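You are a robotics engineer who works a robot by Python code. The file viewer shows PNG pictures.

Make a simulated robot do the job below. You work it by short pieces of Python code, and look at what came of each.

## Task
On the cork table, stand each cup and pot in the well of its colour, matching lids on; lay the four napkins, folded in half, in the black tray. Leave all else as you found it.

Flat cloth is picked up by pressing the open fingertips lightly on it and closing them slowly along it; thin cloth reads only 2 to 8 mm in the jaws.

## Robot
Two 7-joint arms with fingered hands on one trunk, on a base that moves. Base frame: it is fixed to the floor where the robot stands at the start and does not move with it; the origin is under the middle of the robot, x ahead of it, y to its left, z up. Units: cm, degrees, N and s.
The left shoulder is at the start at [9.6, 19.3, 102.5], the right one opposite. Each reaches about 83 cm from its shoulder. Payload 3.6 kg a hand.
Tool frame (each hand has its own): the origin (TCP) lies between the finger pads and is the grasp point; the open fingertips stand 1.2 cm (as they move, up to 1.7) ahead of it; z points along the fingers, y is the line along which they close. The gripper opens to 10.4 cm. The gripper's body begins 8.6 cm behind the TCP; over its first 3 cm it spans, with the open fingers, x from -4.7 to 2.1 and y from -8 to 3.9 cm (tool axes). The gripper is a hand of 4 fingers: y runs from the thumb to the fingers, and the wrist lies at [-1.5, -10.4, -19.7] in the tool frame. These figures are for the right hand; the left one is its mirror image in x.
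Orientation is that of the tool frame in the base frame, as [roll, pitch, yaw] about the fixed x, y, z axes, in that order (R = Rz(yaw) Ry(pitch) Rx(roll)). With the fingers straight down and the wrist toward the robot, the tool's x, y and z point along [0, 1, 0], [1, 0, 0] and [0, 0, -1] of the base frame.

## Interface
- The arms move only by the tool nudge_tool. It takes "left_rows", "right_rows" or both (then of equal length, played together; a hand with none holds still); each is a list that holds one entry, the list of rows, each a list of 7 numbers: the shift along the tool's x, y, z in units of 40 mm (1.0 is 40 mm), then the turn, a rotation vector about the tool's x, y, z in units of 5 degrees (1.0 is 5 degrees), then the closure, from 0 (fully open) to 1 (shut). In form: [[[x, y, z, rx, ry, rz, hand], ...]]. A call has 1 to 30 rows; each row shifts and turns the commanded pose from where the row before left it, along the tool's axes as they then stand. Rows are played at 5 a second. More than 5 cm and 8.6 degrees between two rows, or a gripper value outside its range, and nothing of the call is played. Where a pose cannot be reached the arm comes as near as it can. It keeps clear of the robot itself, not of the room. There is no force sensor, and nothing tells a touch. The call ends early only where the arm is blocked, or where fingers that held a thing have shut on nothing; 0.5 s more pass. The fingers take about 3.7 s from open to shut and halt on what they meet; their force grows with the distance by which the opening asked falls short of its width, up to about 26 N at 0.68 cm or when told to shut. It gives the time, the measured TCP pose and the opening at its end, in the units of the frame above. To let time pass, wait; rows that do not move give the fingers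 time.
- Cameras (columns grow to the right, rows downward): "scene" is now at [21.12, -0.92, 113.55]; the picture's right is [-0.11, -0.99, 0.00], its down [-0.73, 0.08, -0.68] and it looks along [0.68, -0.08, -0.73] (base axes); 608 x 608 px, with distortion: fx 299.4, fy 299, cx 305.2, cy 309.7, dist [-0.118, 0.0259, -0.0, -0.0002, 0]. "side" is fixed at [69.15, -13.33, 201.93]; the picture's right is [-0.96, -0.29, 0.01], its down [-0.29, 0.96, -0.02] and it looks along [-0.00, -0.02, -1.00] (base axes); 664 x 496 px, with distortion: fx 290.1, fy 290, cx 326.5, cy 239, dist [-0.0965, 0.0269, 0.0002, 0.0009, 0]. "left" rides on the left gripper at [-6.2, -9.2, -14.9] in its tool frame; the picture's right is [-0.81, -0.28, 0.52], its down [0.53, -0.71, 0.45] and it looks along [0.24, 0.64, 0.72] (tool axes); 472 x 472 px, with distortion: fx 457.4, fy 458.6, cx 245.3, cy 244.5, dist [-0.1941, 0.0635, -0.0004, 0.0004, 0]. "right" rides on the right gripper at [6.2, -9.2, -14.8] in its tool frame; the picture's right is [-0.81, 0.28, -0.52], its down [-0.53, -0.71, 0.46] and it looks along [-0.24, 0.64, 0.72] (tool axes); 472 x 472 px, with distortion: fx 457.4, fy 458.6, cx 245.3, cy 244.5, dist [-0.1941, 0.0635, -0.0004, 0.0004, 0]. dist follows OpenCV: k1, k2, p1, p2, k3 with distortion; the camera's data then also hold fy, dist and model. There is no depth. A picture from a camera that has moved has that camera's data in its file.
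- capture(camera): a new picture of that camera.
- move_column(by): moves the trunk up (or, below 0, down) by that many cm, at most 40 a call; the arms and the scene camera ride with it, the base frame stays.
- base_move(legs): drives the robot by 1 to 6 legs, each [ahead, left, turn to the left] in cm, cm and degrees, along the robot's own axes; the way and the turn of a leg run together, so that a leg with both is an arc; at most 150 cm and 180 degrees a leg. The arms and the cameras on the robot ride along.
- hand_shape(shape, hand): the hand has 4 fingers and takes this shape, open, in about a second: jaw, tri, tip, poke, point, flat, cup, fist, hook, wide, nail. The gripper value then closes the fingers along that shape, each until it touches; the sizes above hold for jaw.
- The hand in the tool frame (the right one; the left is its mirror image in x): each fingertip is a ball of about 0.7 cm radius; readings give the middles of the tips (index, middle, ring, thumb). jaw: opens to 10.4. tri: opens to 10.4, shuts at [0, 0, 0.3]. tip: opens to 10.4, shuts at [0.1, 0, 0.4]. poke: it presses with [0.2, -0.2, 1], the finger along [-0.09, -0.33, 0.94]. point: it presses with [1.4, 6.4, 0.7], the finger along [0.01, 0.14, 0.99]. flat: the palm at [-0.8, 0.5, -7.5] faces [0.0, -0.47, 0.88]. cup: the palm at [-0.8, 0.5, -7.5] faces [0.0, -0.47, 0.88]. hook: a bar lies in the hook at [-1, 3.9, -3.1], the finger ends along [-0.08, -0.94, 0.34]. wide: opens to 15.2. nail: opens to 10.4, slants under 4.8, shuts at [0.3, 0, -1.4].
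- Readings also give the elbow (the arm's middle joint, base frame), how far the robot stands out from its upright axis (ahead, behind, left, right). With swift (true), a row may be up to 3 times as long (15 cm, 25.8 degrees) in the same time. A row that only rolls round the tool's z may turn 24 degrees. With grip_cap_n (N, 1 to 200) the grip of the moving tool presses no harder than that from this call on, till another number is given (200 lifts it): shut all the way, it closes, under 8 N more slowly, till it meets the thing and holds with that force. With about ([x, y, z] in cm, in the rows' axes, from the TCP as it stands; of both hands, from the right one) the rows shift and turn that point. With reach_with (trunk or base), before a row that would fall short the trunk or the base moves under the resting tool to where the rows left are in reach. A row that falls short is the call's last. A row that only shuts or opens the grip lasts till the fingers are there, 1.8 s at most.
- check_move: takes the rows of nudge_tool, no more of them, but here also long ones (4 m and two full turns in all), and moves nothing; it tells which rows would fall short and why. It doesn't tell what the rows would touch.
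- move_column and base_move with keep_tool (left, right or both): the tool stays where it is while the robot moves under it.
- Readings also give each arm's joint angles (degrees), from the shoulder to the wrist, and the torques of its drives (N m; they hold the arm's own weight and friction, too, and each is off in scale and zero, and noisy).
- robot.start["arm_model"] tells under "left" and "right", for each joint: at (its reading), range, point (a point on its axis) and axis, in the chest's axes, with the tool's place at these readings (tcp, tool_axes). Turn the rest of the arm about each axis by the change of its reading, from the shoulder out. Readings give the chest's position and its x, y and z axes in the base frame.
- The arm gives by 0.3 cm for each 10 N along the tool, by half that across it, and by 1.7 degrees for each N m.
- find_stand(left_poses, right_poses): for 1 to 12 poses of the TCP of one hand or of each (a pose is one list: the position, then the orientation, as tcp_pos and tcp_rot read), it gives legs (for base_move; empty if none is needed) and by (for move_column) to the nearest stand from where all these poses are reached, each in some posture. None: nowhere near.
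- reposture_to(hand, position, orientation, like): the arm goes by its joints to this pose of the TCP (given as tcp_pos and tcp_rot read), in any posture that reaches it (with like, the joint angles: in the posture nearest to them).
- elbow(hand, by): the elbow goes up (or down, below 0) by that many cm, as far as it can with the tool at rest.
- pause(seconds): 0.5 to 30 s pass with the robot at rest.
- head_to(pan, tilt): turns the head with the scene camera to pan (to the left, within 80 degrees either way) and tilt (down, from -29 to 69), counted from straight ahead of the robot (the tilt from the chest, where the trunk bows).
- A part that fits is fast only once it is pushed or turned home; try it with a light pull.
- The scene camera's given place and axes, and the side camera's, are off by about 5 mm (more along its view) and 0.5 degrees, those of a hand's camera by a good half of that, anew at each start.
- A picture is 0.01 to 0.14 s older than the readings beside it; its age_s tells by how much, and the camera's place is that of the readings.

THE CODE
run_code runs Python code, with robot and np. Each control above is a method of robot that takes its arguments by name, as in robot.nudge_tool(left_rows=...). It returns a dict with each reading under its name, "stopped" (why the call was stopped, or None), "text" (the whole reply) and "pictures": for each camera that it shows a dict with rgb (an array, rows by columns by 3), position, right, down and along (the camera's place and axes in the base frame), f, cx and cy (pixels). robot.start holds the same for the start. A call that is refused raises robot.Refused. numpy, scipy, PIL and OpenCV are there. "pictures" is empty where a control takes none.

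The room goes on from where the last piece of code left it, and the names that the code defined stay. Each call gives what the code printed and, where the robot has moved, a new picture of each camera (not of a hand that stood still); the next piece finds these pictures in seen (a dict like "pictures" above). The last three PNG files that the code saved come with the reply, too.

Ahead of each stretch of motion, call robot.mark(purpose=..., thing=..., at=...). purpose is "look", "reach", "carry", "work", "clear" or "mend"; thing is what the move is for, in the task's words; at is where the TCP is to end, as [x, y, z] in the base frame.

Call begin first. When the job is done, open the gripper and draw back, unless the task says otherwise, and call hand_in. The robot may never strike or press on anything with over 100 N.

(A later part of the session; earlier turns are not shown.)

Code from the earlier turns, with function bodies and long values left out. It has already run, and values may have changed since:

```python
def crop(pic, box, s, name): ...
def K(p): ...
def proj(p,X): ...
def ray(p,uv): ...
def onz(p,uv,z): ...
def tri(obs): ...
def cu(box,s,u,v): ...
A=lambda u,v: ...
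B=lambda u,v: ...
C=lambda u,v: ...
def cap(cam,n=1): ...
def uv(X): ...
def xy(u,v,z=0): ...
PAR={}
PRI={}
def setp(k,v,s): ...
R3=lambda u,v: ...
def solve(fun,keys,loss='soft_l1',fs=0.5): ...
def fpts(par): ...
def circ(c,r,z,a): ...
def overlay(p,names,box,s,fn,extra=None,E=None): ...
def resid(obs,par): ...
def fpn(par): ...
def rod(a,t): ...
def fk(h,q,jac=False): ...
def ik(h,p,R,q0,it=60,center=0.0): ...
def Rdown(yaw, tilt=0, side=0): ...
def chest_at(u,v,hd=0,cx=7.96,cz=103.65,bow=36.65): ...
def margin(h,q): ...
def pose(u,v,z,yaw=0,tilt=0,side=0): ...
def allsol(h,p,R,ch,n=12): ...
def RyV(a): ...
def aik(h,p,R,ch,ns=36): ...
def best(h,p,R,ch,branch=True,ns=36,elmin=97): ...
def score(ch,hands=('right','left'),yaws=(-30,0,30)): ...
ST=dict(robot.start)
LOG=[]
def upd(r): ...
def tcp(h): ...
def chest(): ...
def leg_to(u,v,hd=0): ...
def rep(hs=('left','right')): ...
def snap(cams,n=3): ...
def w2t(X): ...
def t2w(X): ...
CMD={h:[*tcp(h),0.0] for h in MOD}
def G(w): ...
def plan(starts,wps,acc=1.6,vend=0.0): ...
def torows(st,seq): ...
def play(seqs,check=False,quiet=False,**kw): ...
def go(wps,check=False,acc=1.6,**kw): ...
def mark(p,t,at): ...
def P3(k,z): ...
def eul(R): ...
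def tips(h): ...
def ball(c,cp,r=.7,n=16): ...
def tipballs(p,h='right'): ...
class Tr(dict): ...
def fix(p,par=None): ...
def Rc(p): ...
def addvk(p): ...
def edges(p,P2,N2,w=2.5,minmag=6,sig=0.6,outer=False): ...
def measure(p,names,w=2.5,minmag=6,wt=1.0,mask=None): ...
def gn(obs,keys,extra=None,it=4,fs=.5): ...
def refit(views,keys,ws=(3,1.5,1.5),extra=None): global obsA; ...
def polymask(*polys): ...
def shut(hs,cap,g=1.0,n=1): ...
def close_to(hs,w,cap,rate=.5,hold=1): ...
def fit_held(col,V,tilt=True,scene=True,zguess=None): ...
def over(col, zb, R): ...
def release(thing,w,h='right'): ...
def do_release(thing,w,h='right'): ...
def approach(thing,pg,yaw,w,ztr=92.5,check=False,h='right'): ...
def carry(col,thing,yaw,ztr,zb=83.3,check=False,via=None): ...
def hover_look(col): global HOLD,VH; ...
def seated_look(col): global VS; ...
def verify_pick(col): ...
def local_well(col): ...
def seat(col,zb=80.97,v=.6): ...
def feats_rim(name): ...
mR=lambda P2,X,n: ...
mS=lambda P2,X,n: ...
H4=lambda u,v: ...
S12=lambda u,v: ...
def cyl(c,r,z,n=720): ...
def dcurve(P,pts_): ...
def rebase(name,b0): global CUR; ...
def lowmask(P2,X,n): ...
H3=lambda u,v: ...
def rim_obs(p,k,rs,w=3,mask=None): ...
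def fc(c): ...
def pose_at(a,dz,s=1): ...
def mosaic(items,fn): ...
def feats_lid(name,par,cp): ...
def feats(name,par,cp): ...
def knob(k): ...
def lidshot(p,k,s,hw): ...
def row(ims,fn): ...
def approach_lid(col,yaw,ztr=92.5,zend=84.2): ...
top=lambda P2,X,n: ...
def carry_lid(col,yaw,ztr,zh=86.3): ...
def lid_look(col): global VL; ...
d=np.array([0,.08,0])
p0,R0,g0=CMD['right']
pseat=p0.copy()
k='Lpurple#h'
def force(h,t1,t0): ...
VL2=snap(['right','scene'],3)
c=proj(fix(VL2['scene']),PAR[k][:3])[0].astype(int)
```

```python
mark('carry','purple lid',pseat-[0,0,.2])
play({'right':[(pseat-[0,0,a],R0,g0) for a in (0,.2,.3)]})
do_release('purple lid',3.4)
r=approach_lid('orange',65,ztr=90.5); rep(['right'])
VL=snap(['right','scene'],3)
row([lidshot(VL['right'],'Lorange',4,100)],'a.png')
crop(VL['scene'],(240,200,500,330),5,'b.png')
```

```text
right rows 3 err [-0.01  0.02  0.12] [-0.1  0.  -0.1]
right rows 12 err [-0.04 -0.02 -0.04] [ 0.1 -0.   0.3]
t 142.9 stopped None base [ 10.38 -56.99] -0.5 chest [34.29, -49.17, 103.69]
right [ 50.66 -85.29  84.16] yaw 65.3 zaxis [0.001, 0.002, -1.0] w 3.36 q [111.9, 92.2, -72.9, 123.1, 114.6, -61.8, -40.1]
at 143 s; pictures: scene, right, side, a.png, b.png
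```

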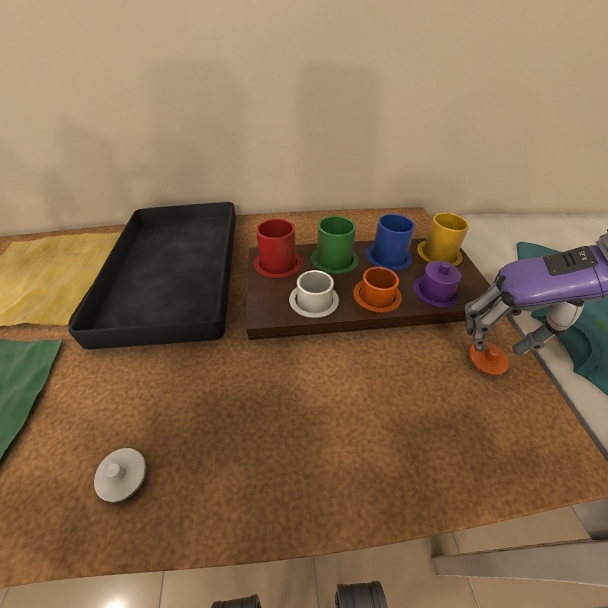

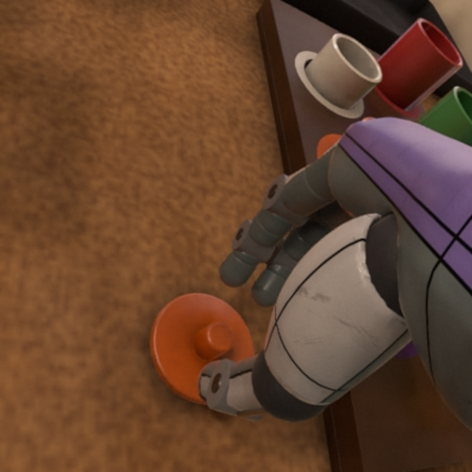

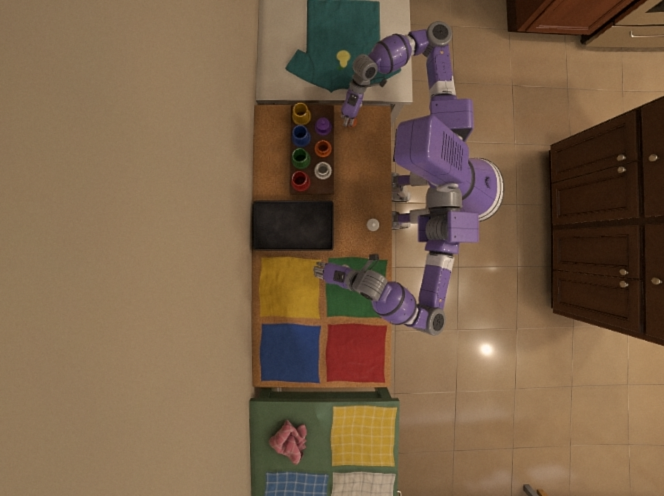

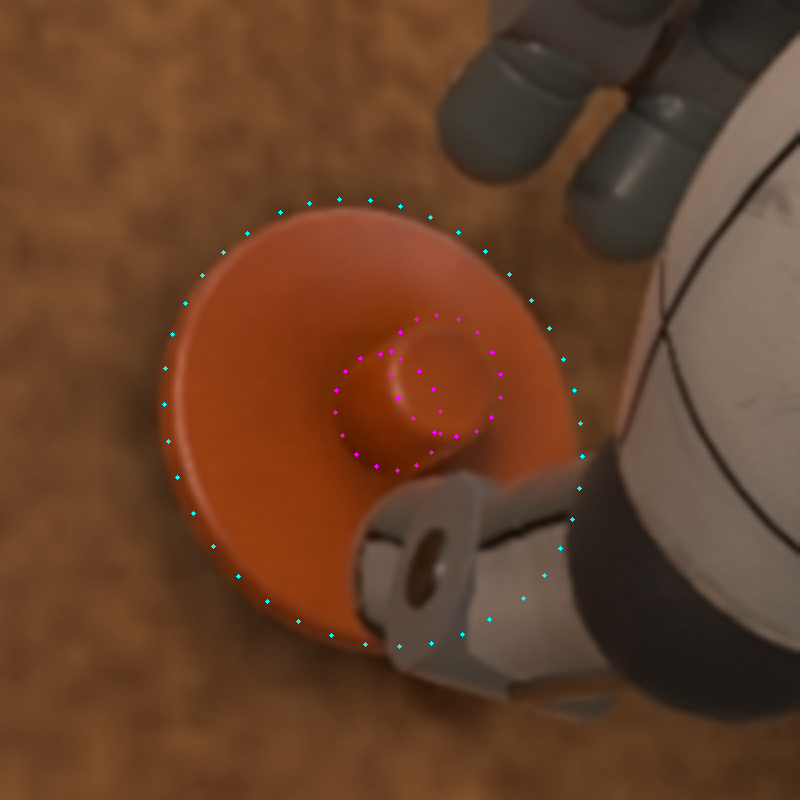

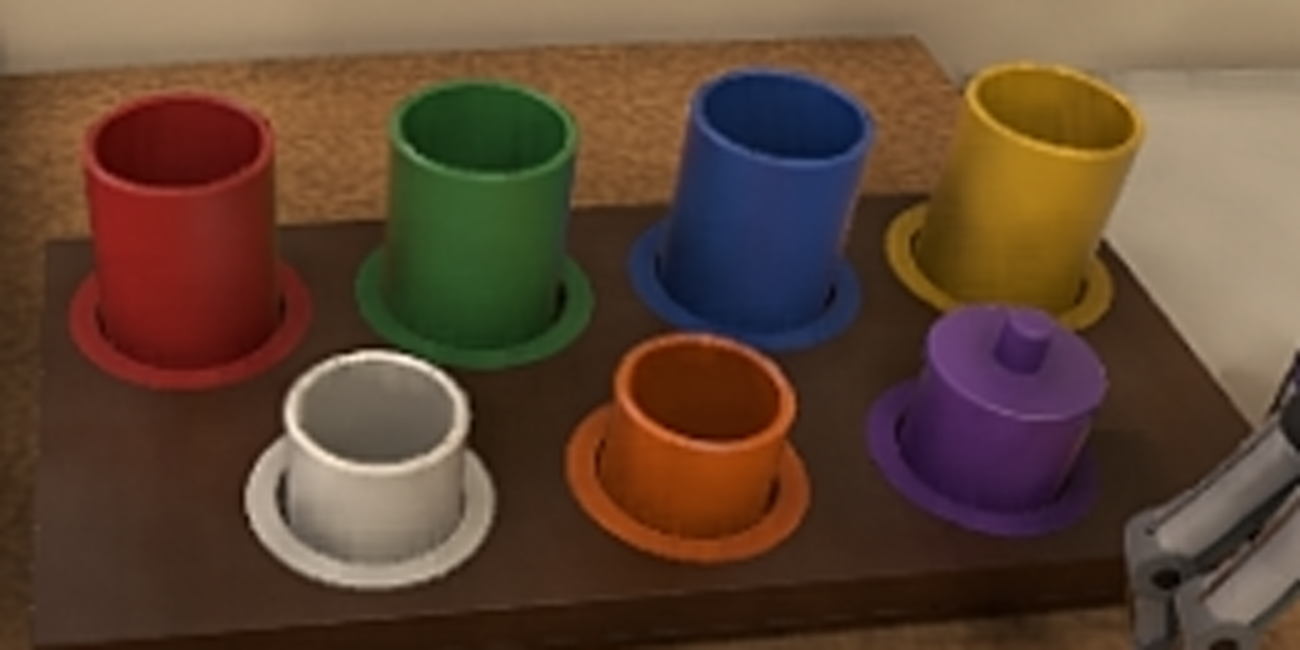

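```python
def pinch_lid(col):
    k='L'+col; m=polymask([(196,385),(200,365),(225,355),(252,352),(270,300),(218,285),(222,255),(262,190),(335,135),(480,110),(480,440),(300,425),(235,420),(205,410)])
    for w in (4,2): gn(measure(VL['right'],[k],w=w,mask=m),[k],it=2,fs=1)
    R=CMD['right'][1]; pg=P3(k,82.5)-R[:,1]*.2; print('corr',pg-CMD['right'][0]); assert np.linalg.norm((pg-CMD['right'][0])[:2])<.4
    go([dict(right=(pg,None,G(2.6)),v=.8)])
    close_to(['right'],.35,4,rate=.6,hold=2); assert .7<ST['right_gripper_width']<1.5
kk='Corange#w'; PAR[kk]=np.r_[PAR['Worange'],81.15]; PRI[kk]=(PAR[kk].copy(),np.array([.12,.12,.08]))
for w in (3,2): sd=gn(rim_obs(VL2['right'],kk,[(2.48,4.62)],w)+rim_obs(VL['scene'],kk,[(2.48,4.62)],1.5),[kk],it=2,fs=.8)
print(PAR[kk],sd[kk],PAR['Worange'])
pinch_lid('orange')
LH=np.array([-.03,.24,2.14])
carry_lid('orange',45,91); lid_look('orange')
```

```text
[ 81.07 -51.    81.18] [0.02 0.02 0.03] [ 81.1  -50.99]
corr [ 0.03 -0.14 -1.7 ]
right rows 3 err [-0.02  0.    0.01] [ 0.1 -0.   0.2]
right t 146.6 width 1.02 [[0.92, 1.2, 0.36], [-0.93, 1.01, 0.24], [-2.55, -0.6, -6.08], [-0.02, -1.1, 0.4]]
right rows 12 err [ 0.06 -0.    0.01] [-0.  -0.1  0. ]
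0.93 [[0.87, 1.24, 0.31], [-0.82, 1.03, 0.33], [-2.55, -0.63, -6.18], [-0.02, -1.1, 0.4]]
lid [ 81.03 -50.97  86.27  -0.16  -0.28] [0.07 0.05 0.1  1.82 2.13] tool [0.07 0.2  2.18] pot [ 81.07 -51.    81.18]
at 149 s; pictures: scene, right, side, a.png, b.png
```

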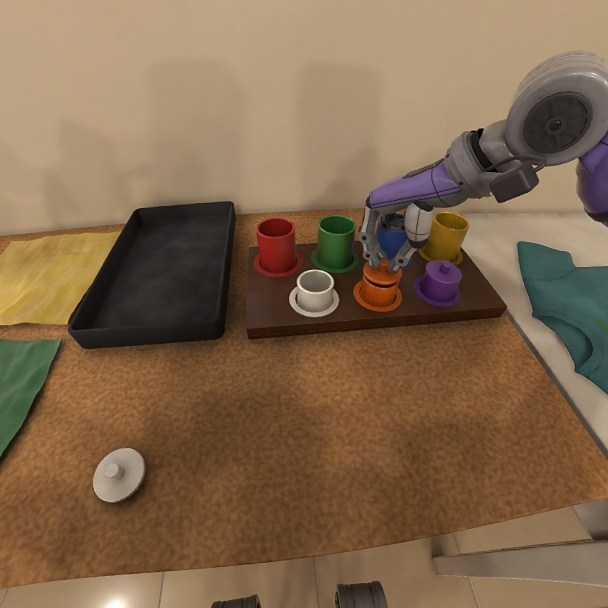

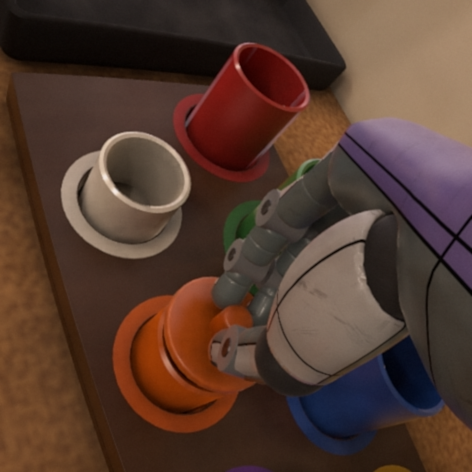

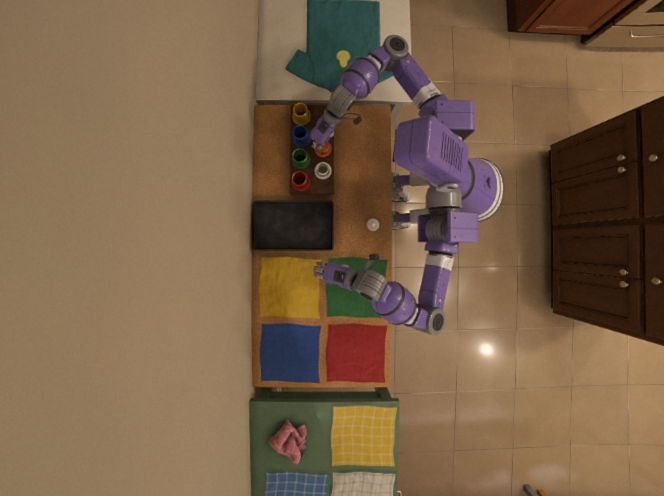

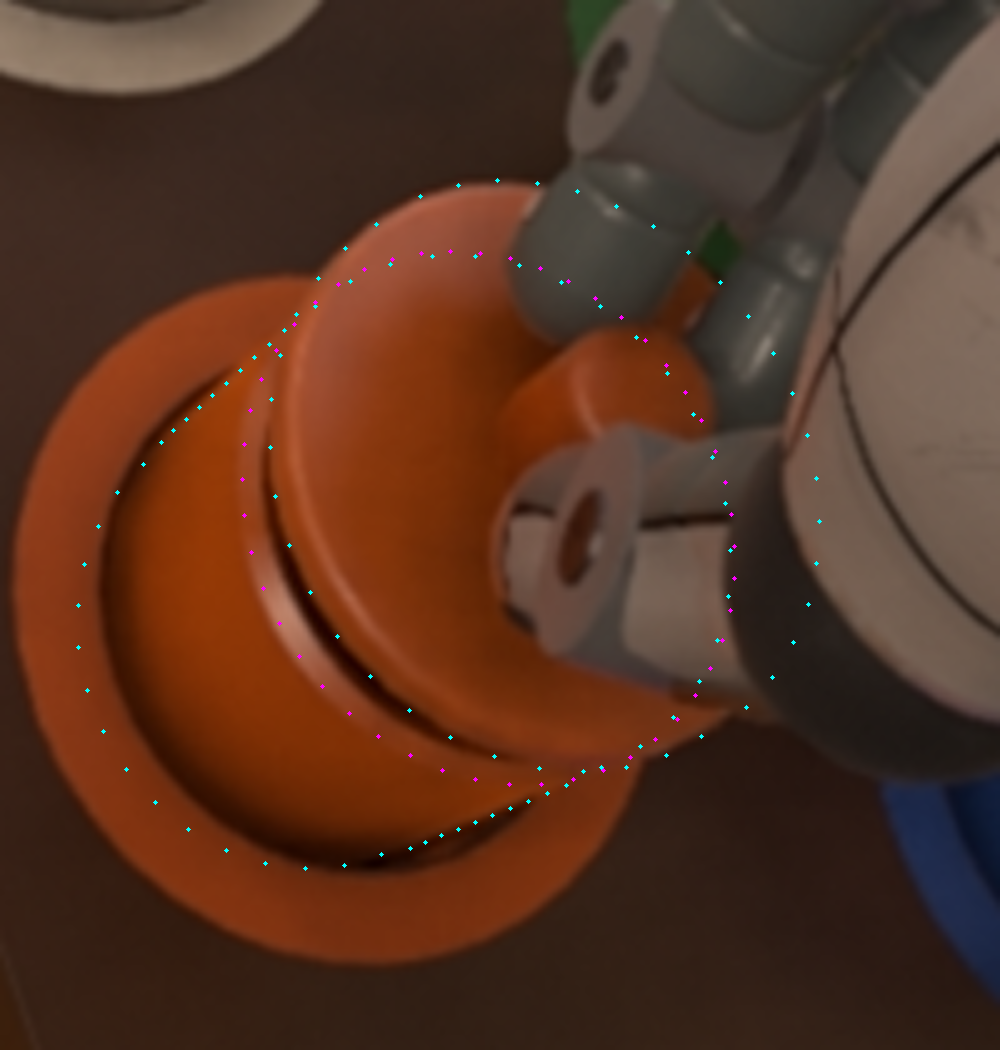

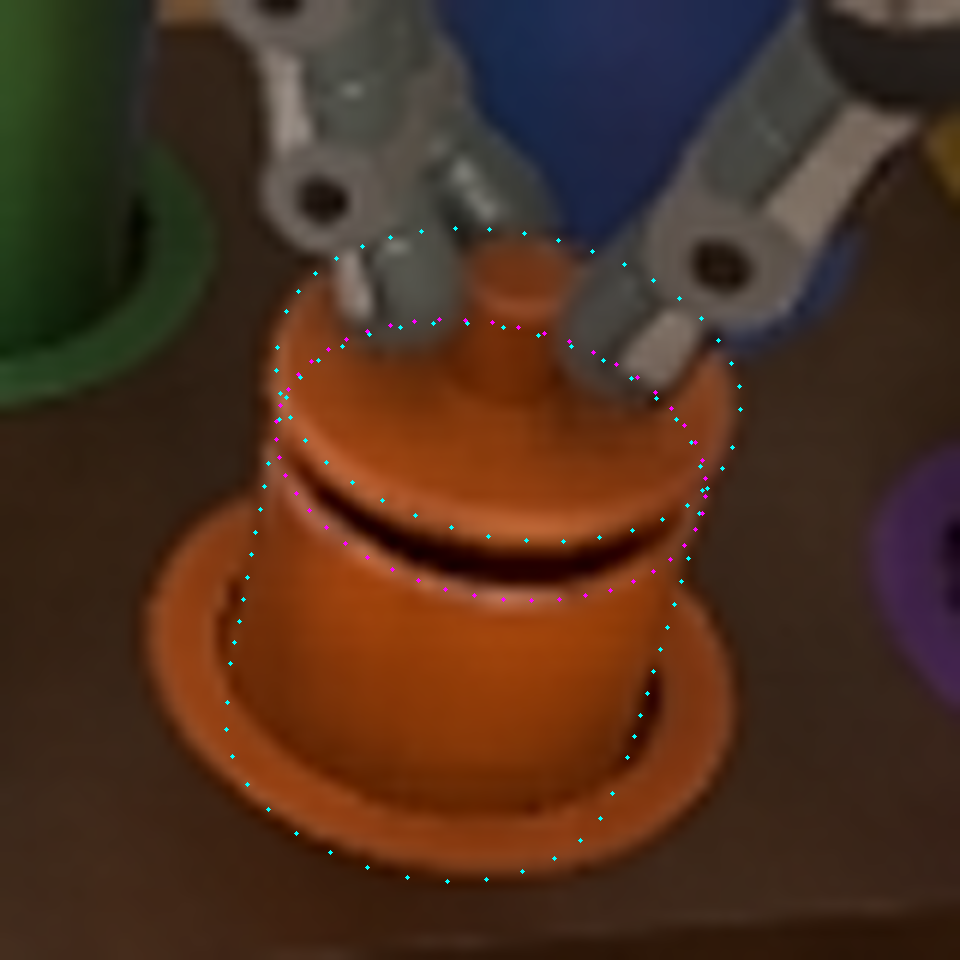

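```python
kk='Cwhite#w'; PAR[kk]=np.r_[PAR['Wwhite'],81.15]; PRI[kk]=(PAR[kk].copy(),np.array([.12,.12,.08]))
for w in (3,2): sd=gn(rim_obs(VL['right'],kk,[(2.48,4.62)],w)+rim_obs(VL['scene'],kk,[(2.48,4.62)],1.5),[kk],it=2,fs=.8)
print(PAR[kk],PAR['Wwhite'])
p0,R0,g0=CMD['right']; d=np.array([.02,0,0])
play({'right':[(p0+d-[0,0,a],R0,g0) for a in (.1,.35,.65,.95,1.2,1.45)]})
lid_look('orange')
```

```text
[ 78.46 -42.14  81.15] [ 78.36 -42.03]
right rows 6 err [ 0.05 -0.01  0.22] [ 0.1 -0.3  0. ]
0.96 [[0.87, 1.24, 0.31], [-0.82, 1.03, 0.33], [-2.55, -0.63, -6.18], [0.03, -1.07, 0.12]]
lid [ 81.17 -50.79  85.12  -0.67   2.67] [0.08 0.06 0.11 1.63 2.28] tool [0.05 0.42 2.09] pot [ 81.07 -51.    81.18]
at 151 s; pictures: scene, right, side, a.png, b.png
```

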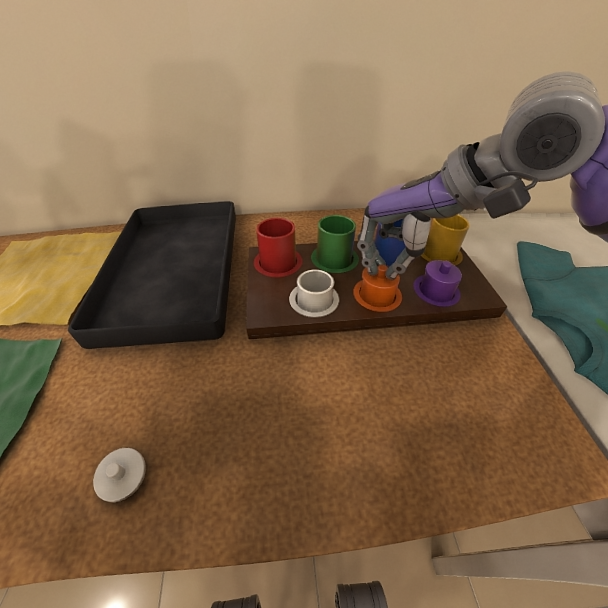

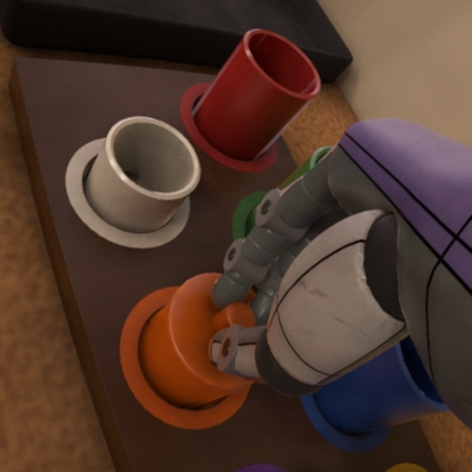

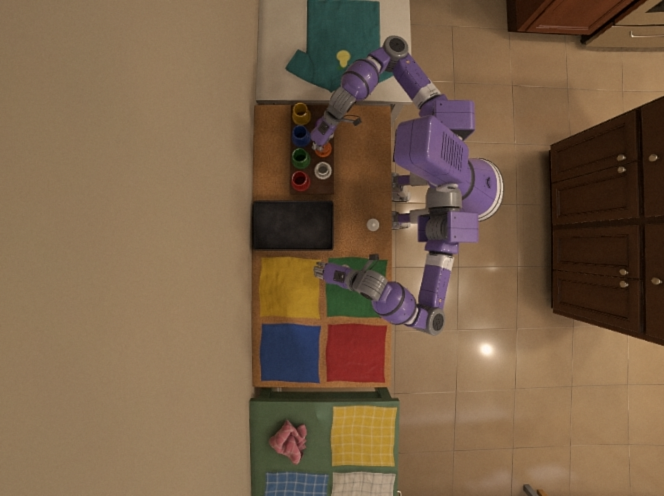

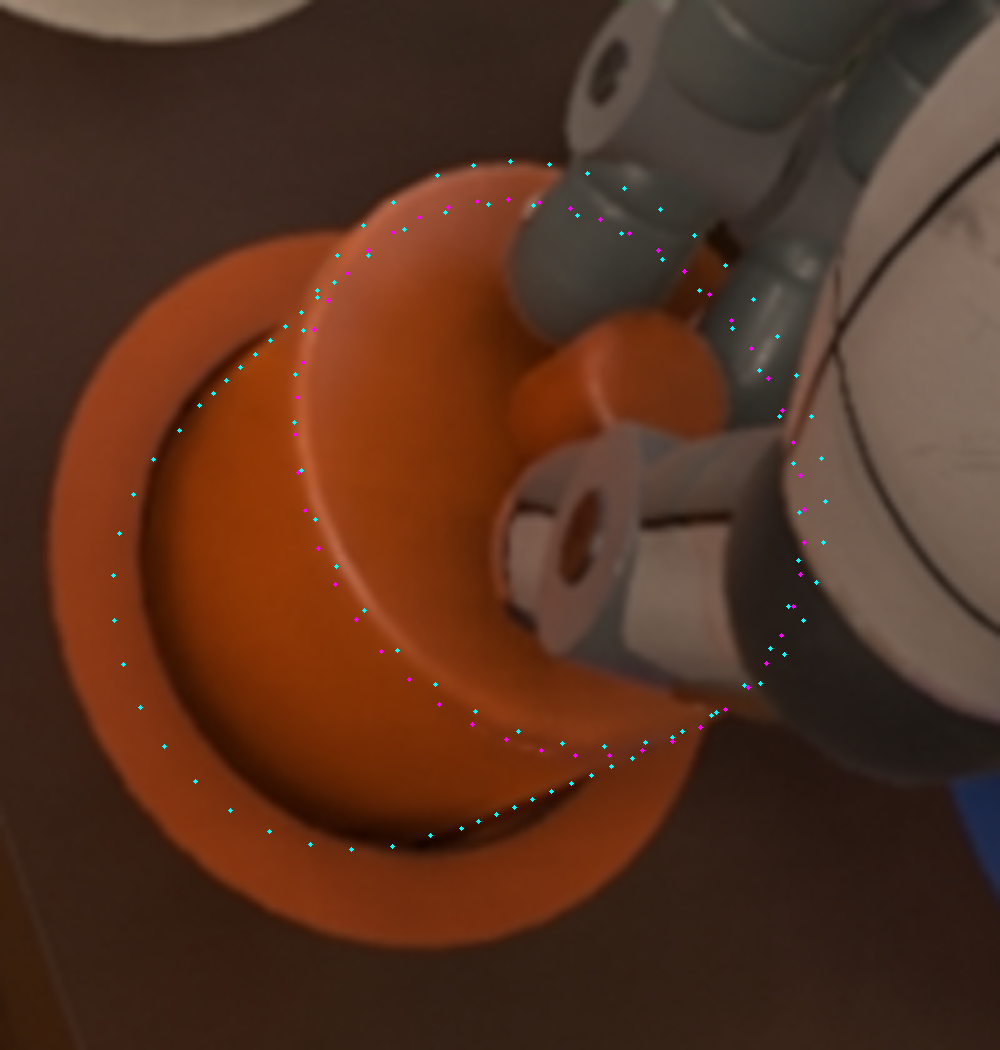

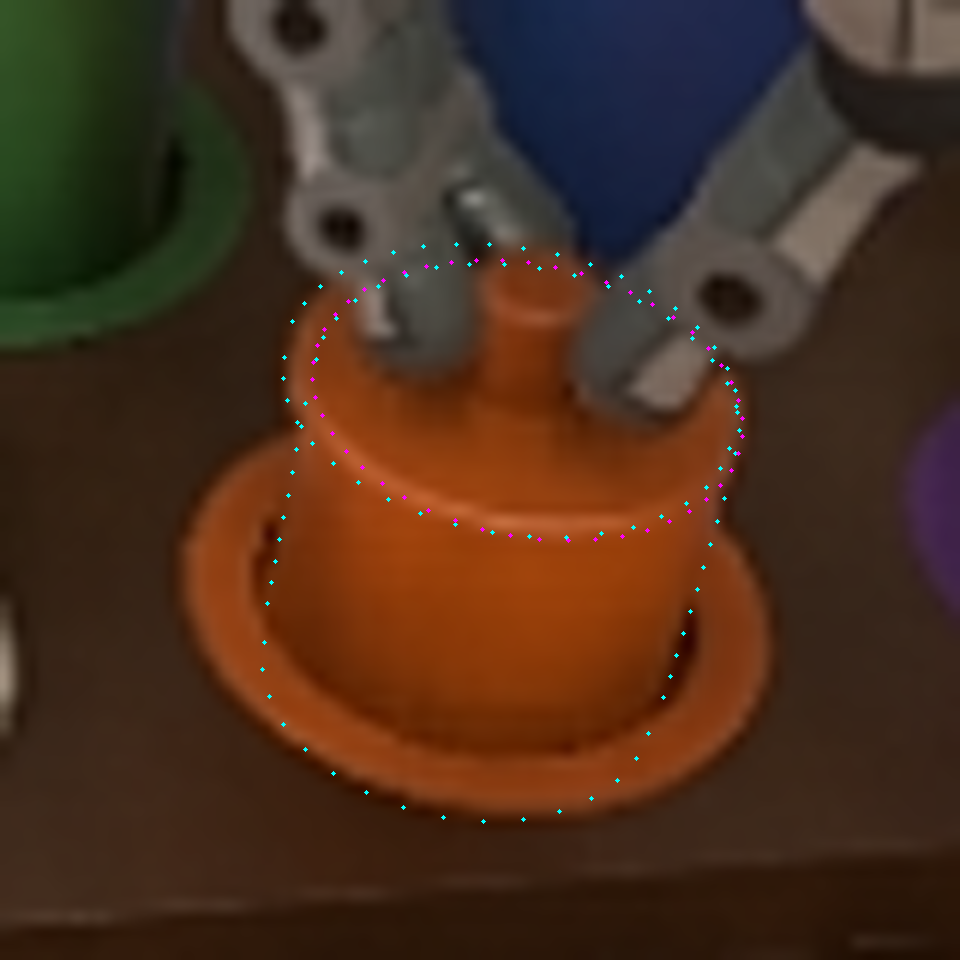

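```python
def lid_path(col,yaw,ztr,zend=84.2):
    pg=P3('L'+col,82.5)-Rdown(yaw)[:,1]*.2; p0,R0,g0=CMD['right']; R1=Rdown(yaw)
    mid=(p0+pg)/2
    return [dict(right=(np.r_[p0[:2],ztr],None,None),v=2.5,b=2),dict(right=(np.r_[mid[:2],ztr],Rdown((yaw+45)/2),None),v=4.2,b=5),dict(right=(np.r_[pg[:2],86.5],R1,None),v=4,b=2),dict(right=(np.r_[pg[:2],zend],None,None),v=2),dict(right=(pg,None,None),v=1)]
for yaw in (60,75,90):
    print(yaw); go(lid_path('white',yaw,91),check=True)
```

```text
60
15 rows; every row is in reach
right fingertips at the last pose, as now bent (base frame): [[50.9, -25.7, 82.1], [52.5, -26.3, 82.2], [53.8, -28.2, 88.7], [51.3, -28.2, 82.3]]
75
15 rows; every row is in reach
right fingertips at the last pose, as now bent (base frame): [[50.6, -25.9, 82.1], [52.3, -26.1, 82.2], [54.1, -27.6, 88.7], [51.6, -28.2, 82.3]]
90
15 rows; every row is in reach
right fingertips at the last pose, as now bent (base frame): [[50.4, -26.2, 82.1], [52.1, -25.9, 82.2], [54.2, -27.0, 88.7], [52.0, -28.2, 82.3]]
at 151 s; pictures: scene, side
```

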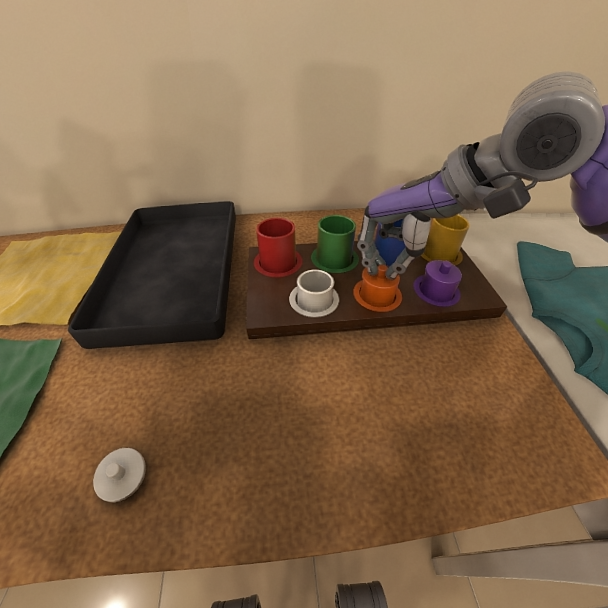

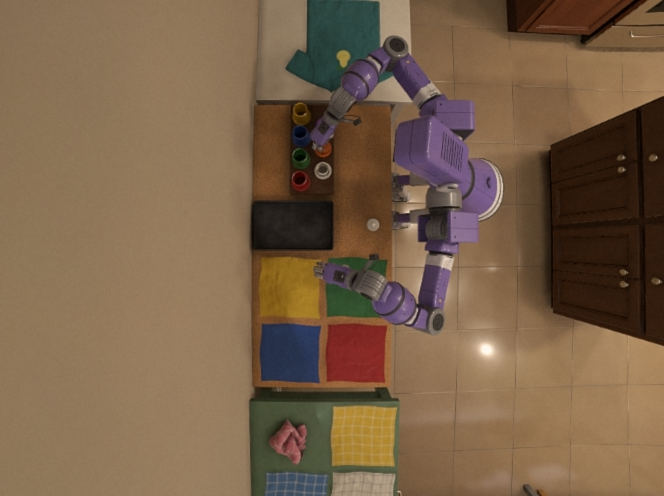

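```python
do_release('orange lid',3.4)
wp=lid_path('white',85,91)
mark('reach','white lid',wp[-1]['right'][0]); r=go(wp[:-1]); rep(['right']); print(uv(ST['right_elbow']))
VL=snap(['right'],3)
row([lidshot(VL['right'],'Lwhite',4,100)],'a.png')
```

```text
right rows 14 err [-0.01 -0.01  0.04] [0.2 0.  0.1]
t 156.7 stopped None base [ 10.38 -56.99] -0.5 chest [34.29, -49.17, 103.68]
right [ 41.39 -41.05  84.24] yaw 85.1 zaxis [0.0, 0.003, -1.0] w 3.42 q [124.0, 9.9, -85.0, 124.4, 71.2, -63.1, 32.8]
[ 51.06 -78.98 101.3 ]
at 157 s; pictures: scene, right, side, a.png
```

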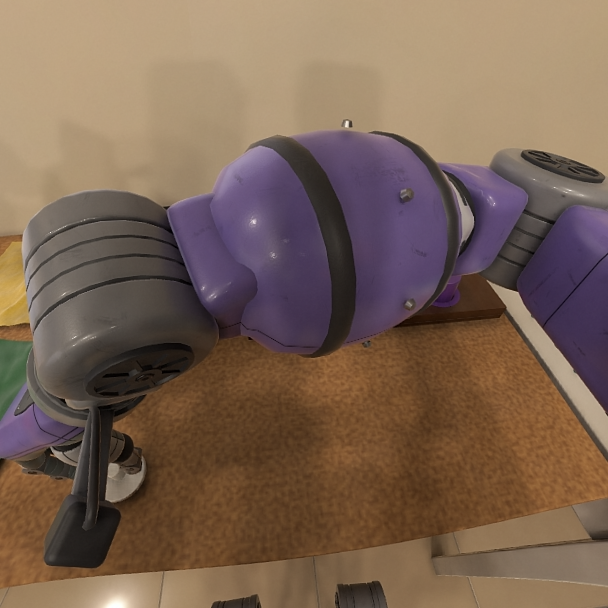

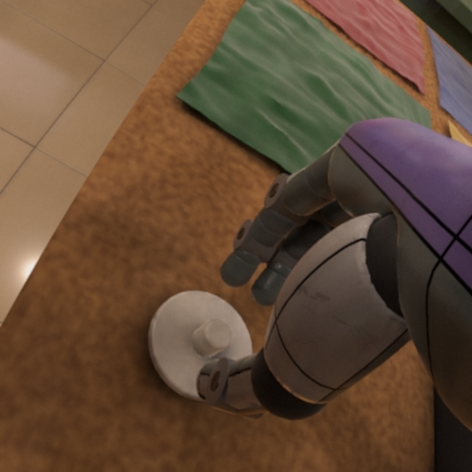

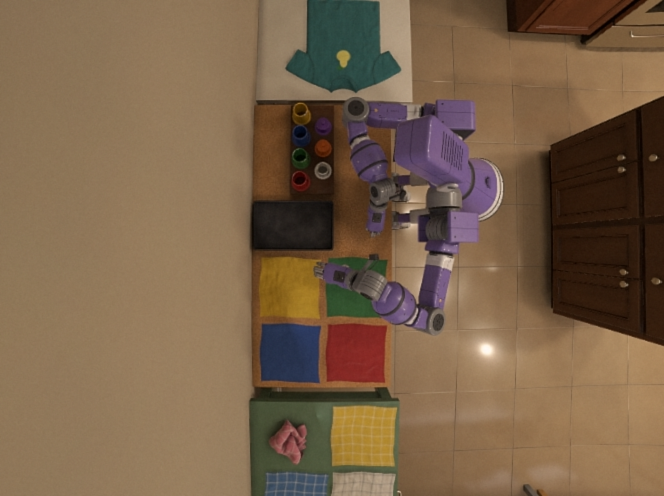

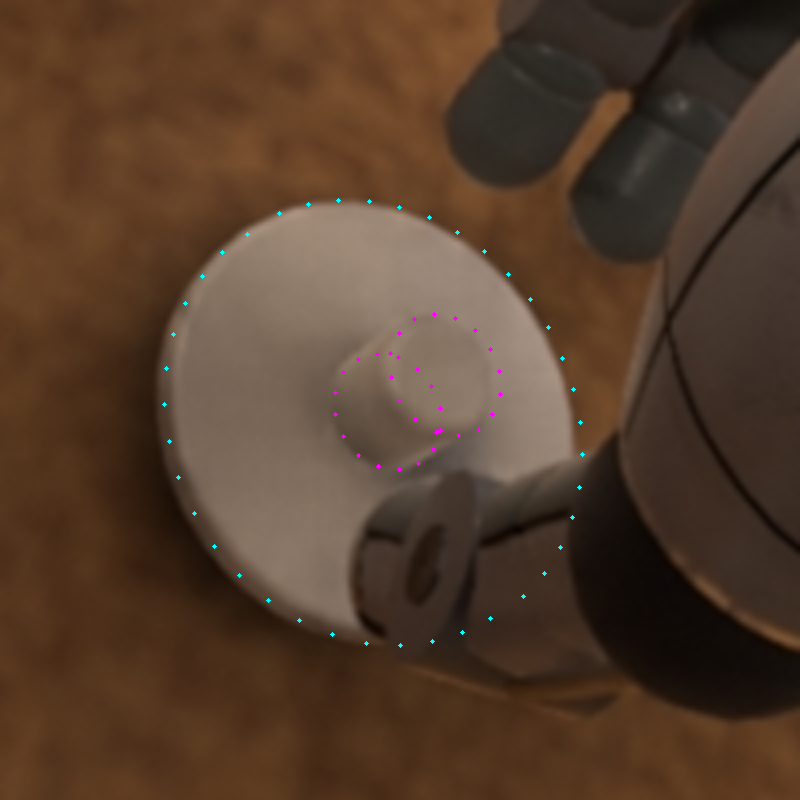

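```python
pinch_lid('white')
LH=np.array([0,.22,2.16])
p0,R0,g0=CMD['right']; R1=Rdown(50); ph=P3('Cwhite#w',86.3)-R1@LH
mark('carry','white lid',ph-[0,0,1.1])
go([dict(right=(p0+[0,0,2.5],None,None),v=1.2,b=1),dict(right=(np.r_[(p0*.55+ph*.45)[:2],90.5],Rdown(68),None),v=3.4,b=5),dict(right=(np.r_[ph[:2],90.5],R1,None),v=3.4,b=1.5),dict(right=(ph,None,None),v=1.5)],acc=1.2)
lid_look('white')
```

```text
corr [-0.05 -0.08 -1.7 ]
right rows 3 err [0.05 0.01 0.07] [0.2 0.  0.1]
right t 160.1 width 1.28 [[0.92, 1.33, 0.3], [-0.92, 1.21, 0.38], [-2.45, -0.57, -5.98], [0.03, -1.01, 0.21]]
right rows 15 err [ 0.05 -0.01 -0.01] [-0.1  0.   0. ]
0.96 [[0.95, 1.24, 0.42], [-0.79, 1.09, 0.26], [-2.51, -0.52, -6.16], [0.03, -1.01, 0.21]]
lid [ 78.44 -42.07  86.21  -1.67  -1.68] [0.06 0.05 0.1  1.54 2.11] tool [0.08 0.25 2.24] pot [ 78.46 -42.14  81.15]
at 164 s; pictures: scene, right, side, a.png, b.png
```

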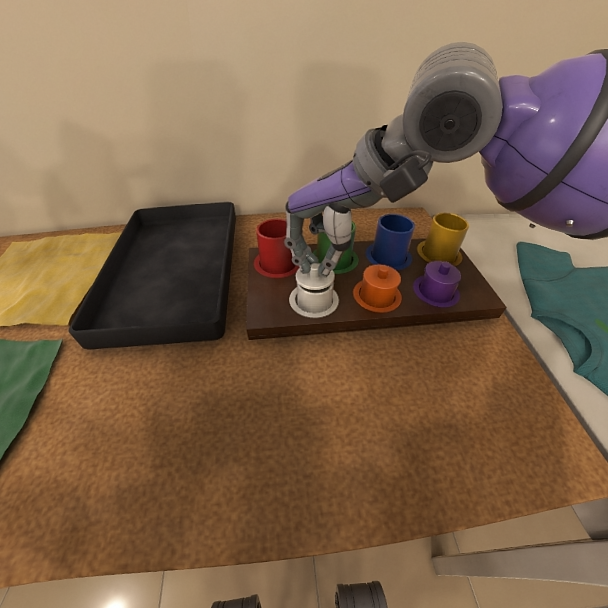

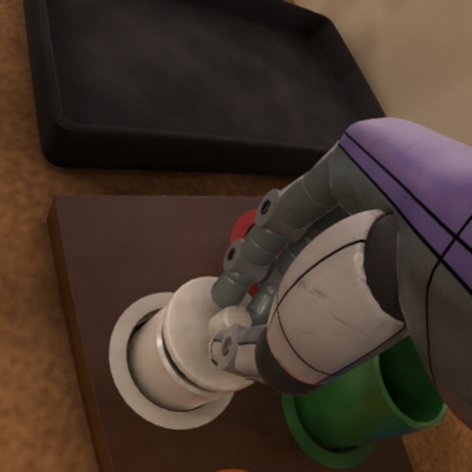

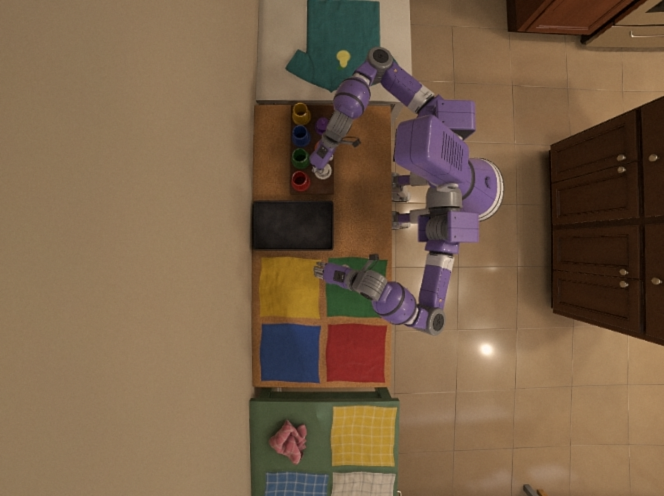

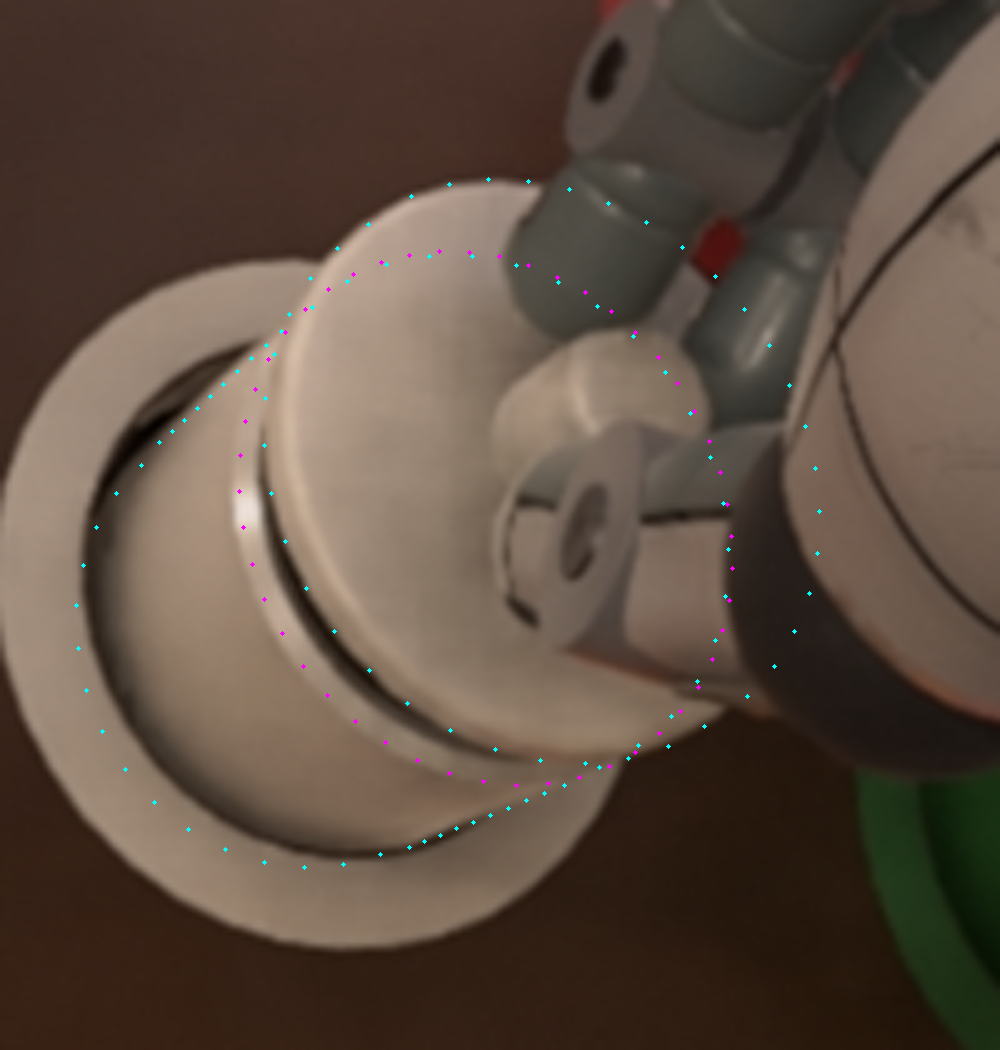

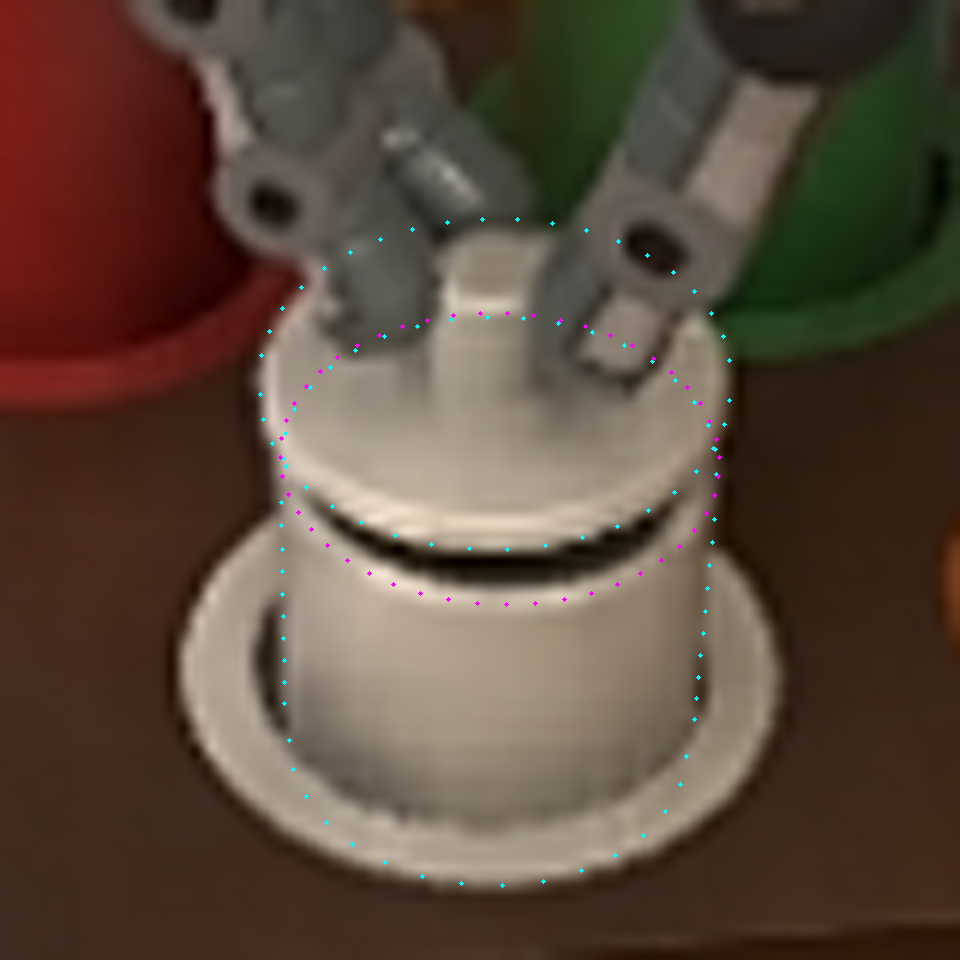

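```python
p0,R0,g0=CMD['right']; d=np.array([-.02,-.05,0])
play({'right':[(p0+d-[0,0,a],R0,g0) for a in (.1,.35,.65,.95,1.2,1.4)]})
lid_look('white')
```

```text
right rows 6 err [ 0.05 -0.03  0.27] [ 0.1 -0.1  0. ]
0.99 [[0.95, 1.24, 0.42], [-0.89, 1.1, 0.28], [-2.51, -0.52, -6.16], [0.03, -1.01, 0.21]]
lid [ 78.56 -41.98  85.17  -1.23   1.15] [0.06 0.06 0.11 1.56 1.99] tool [0.02 0.44 2.16] pot [ 78.46 -42.14  81.15]
at 165 s; pictures: scene, right, side, a.png, b.png
```

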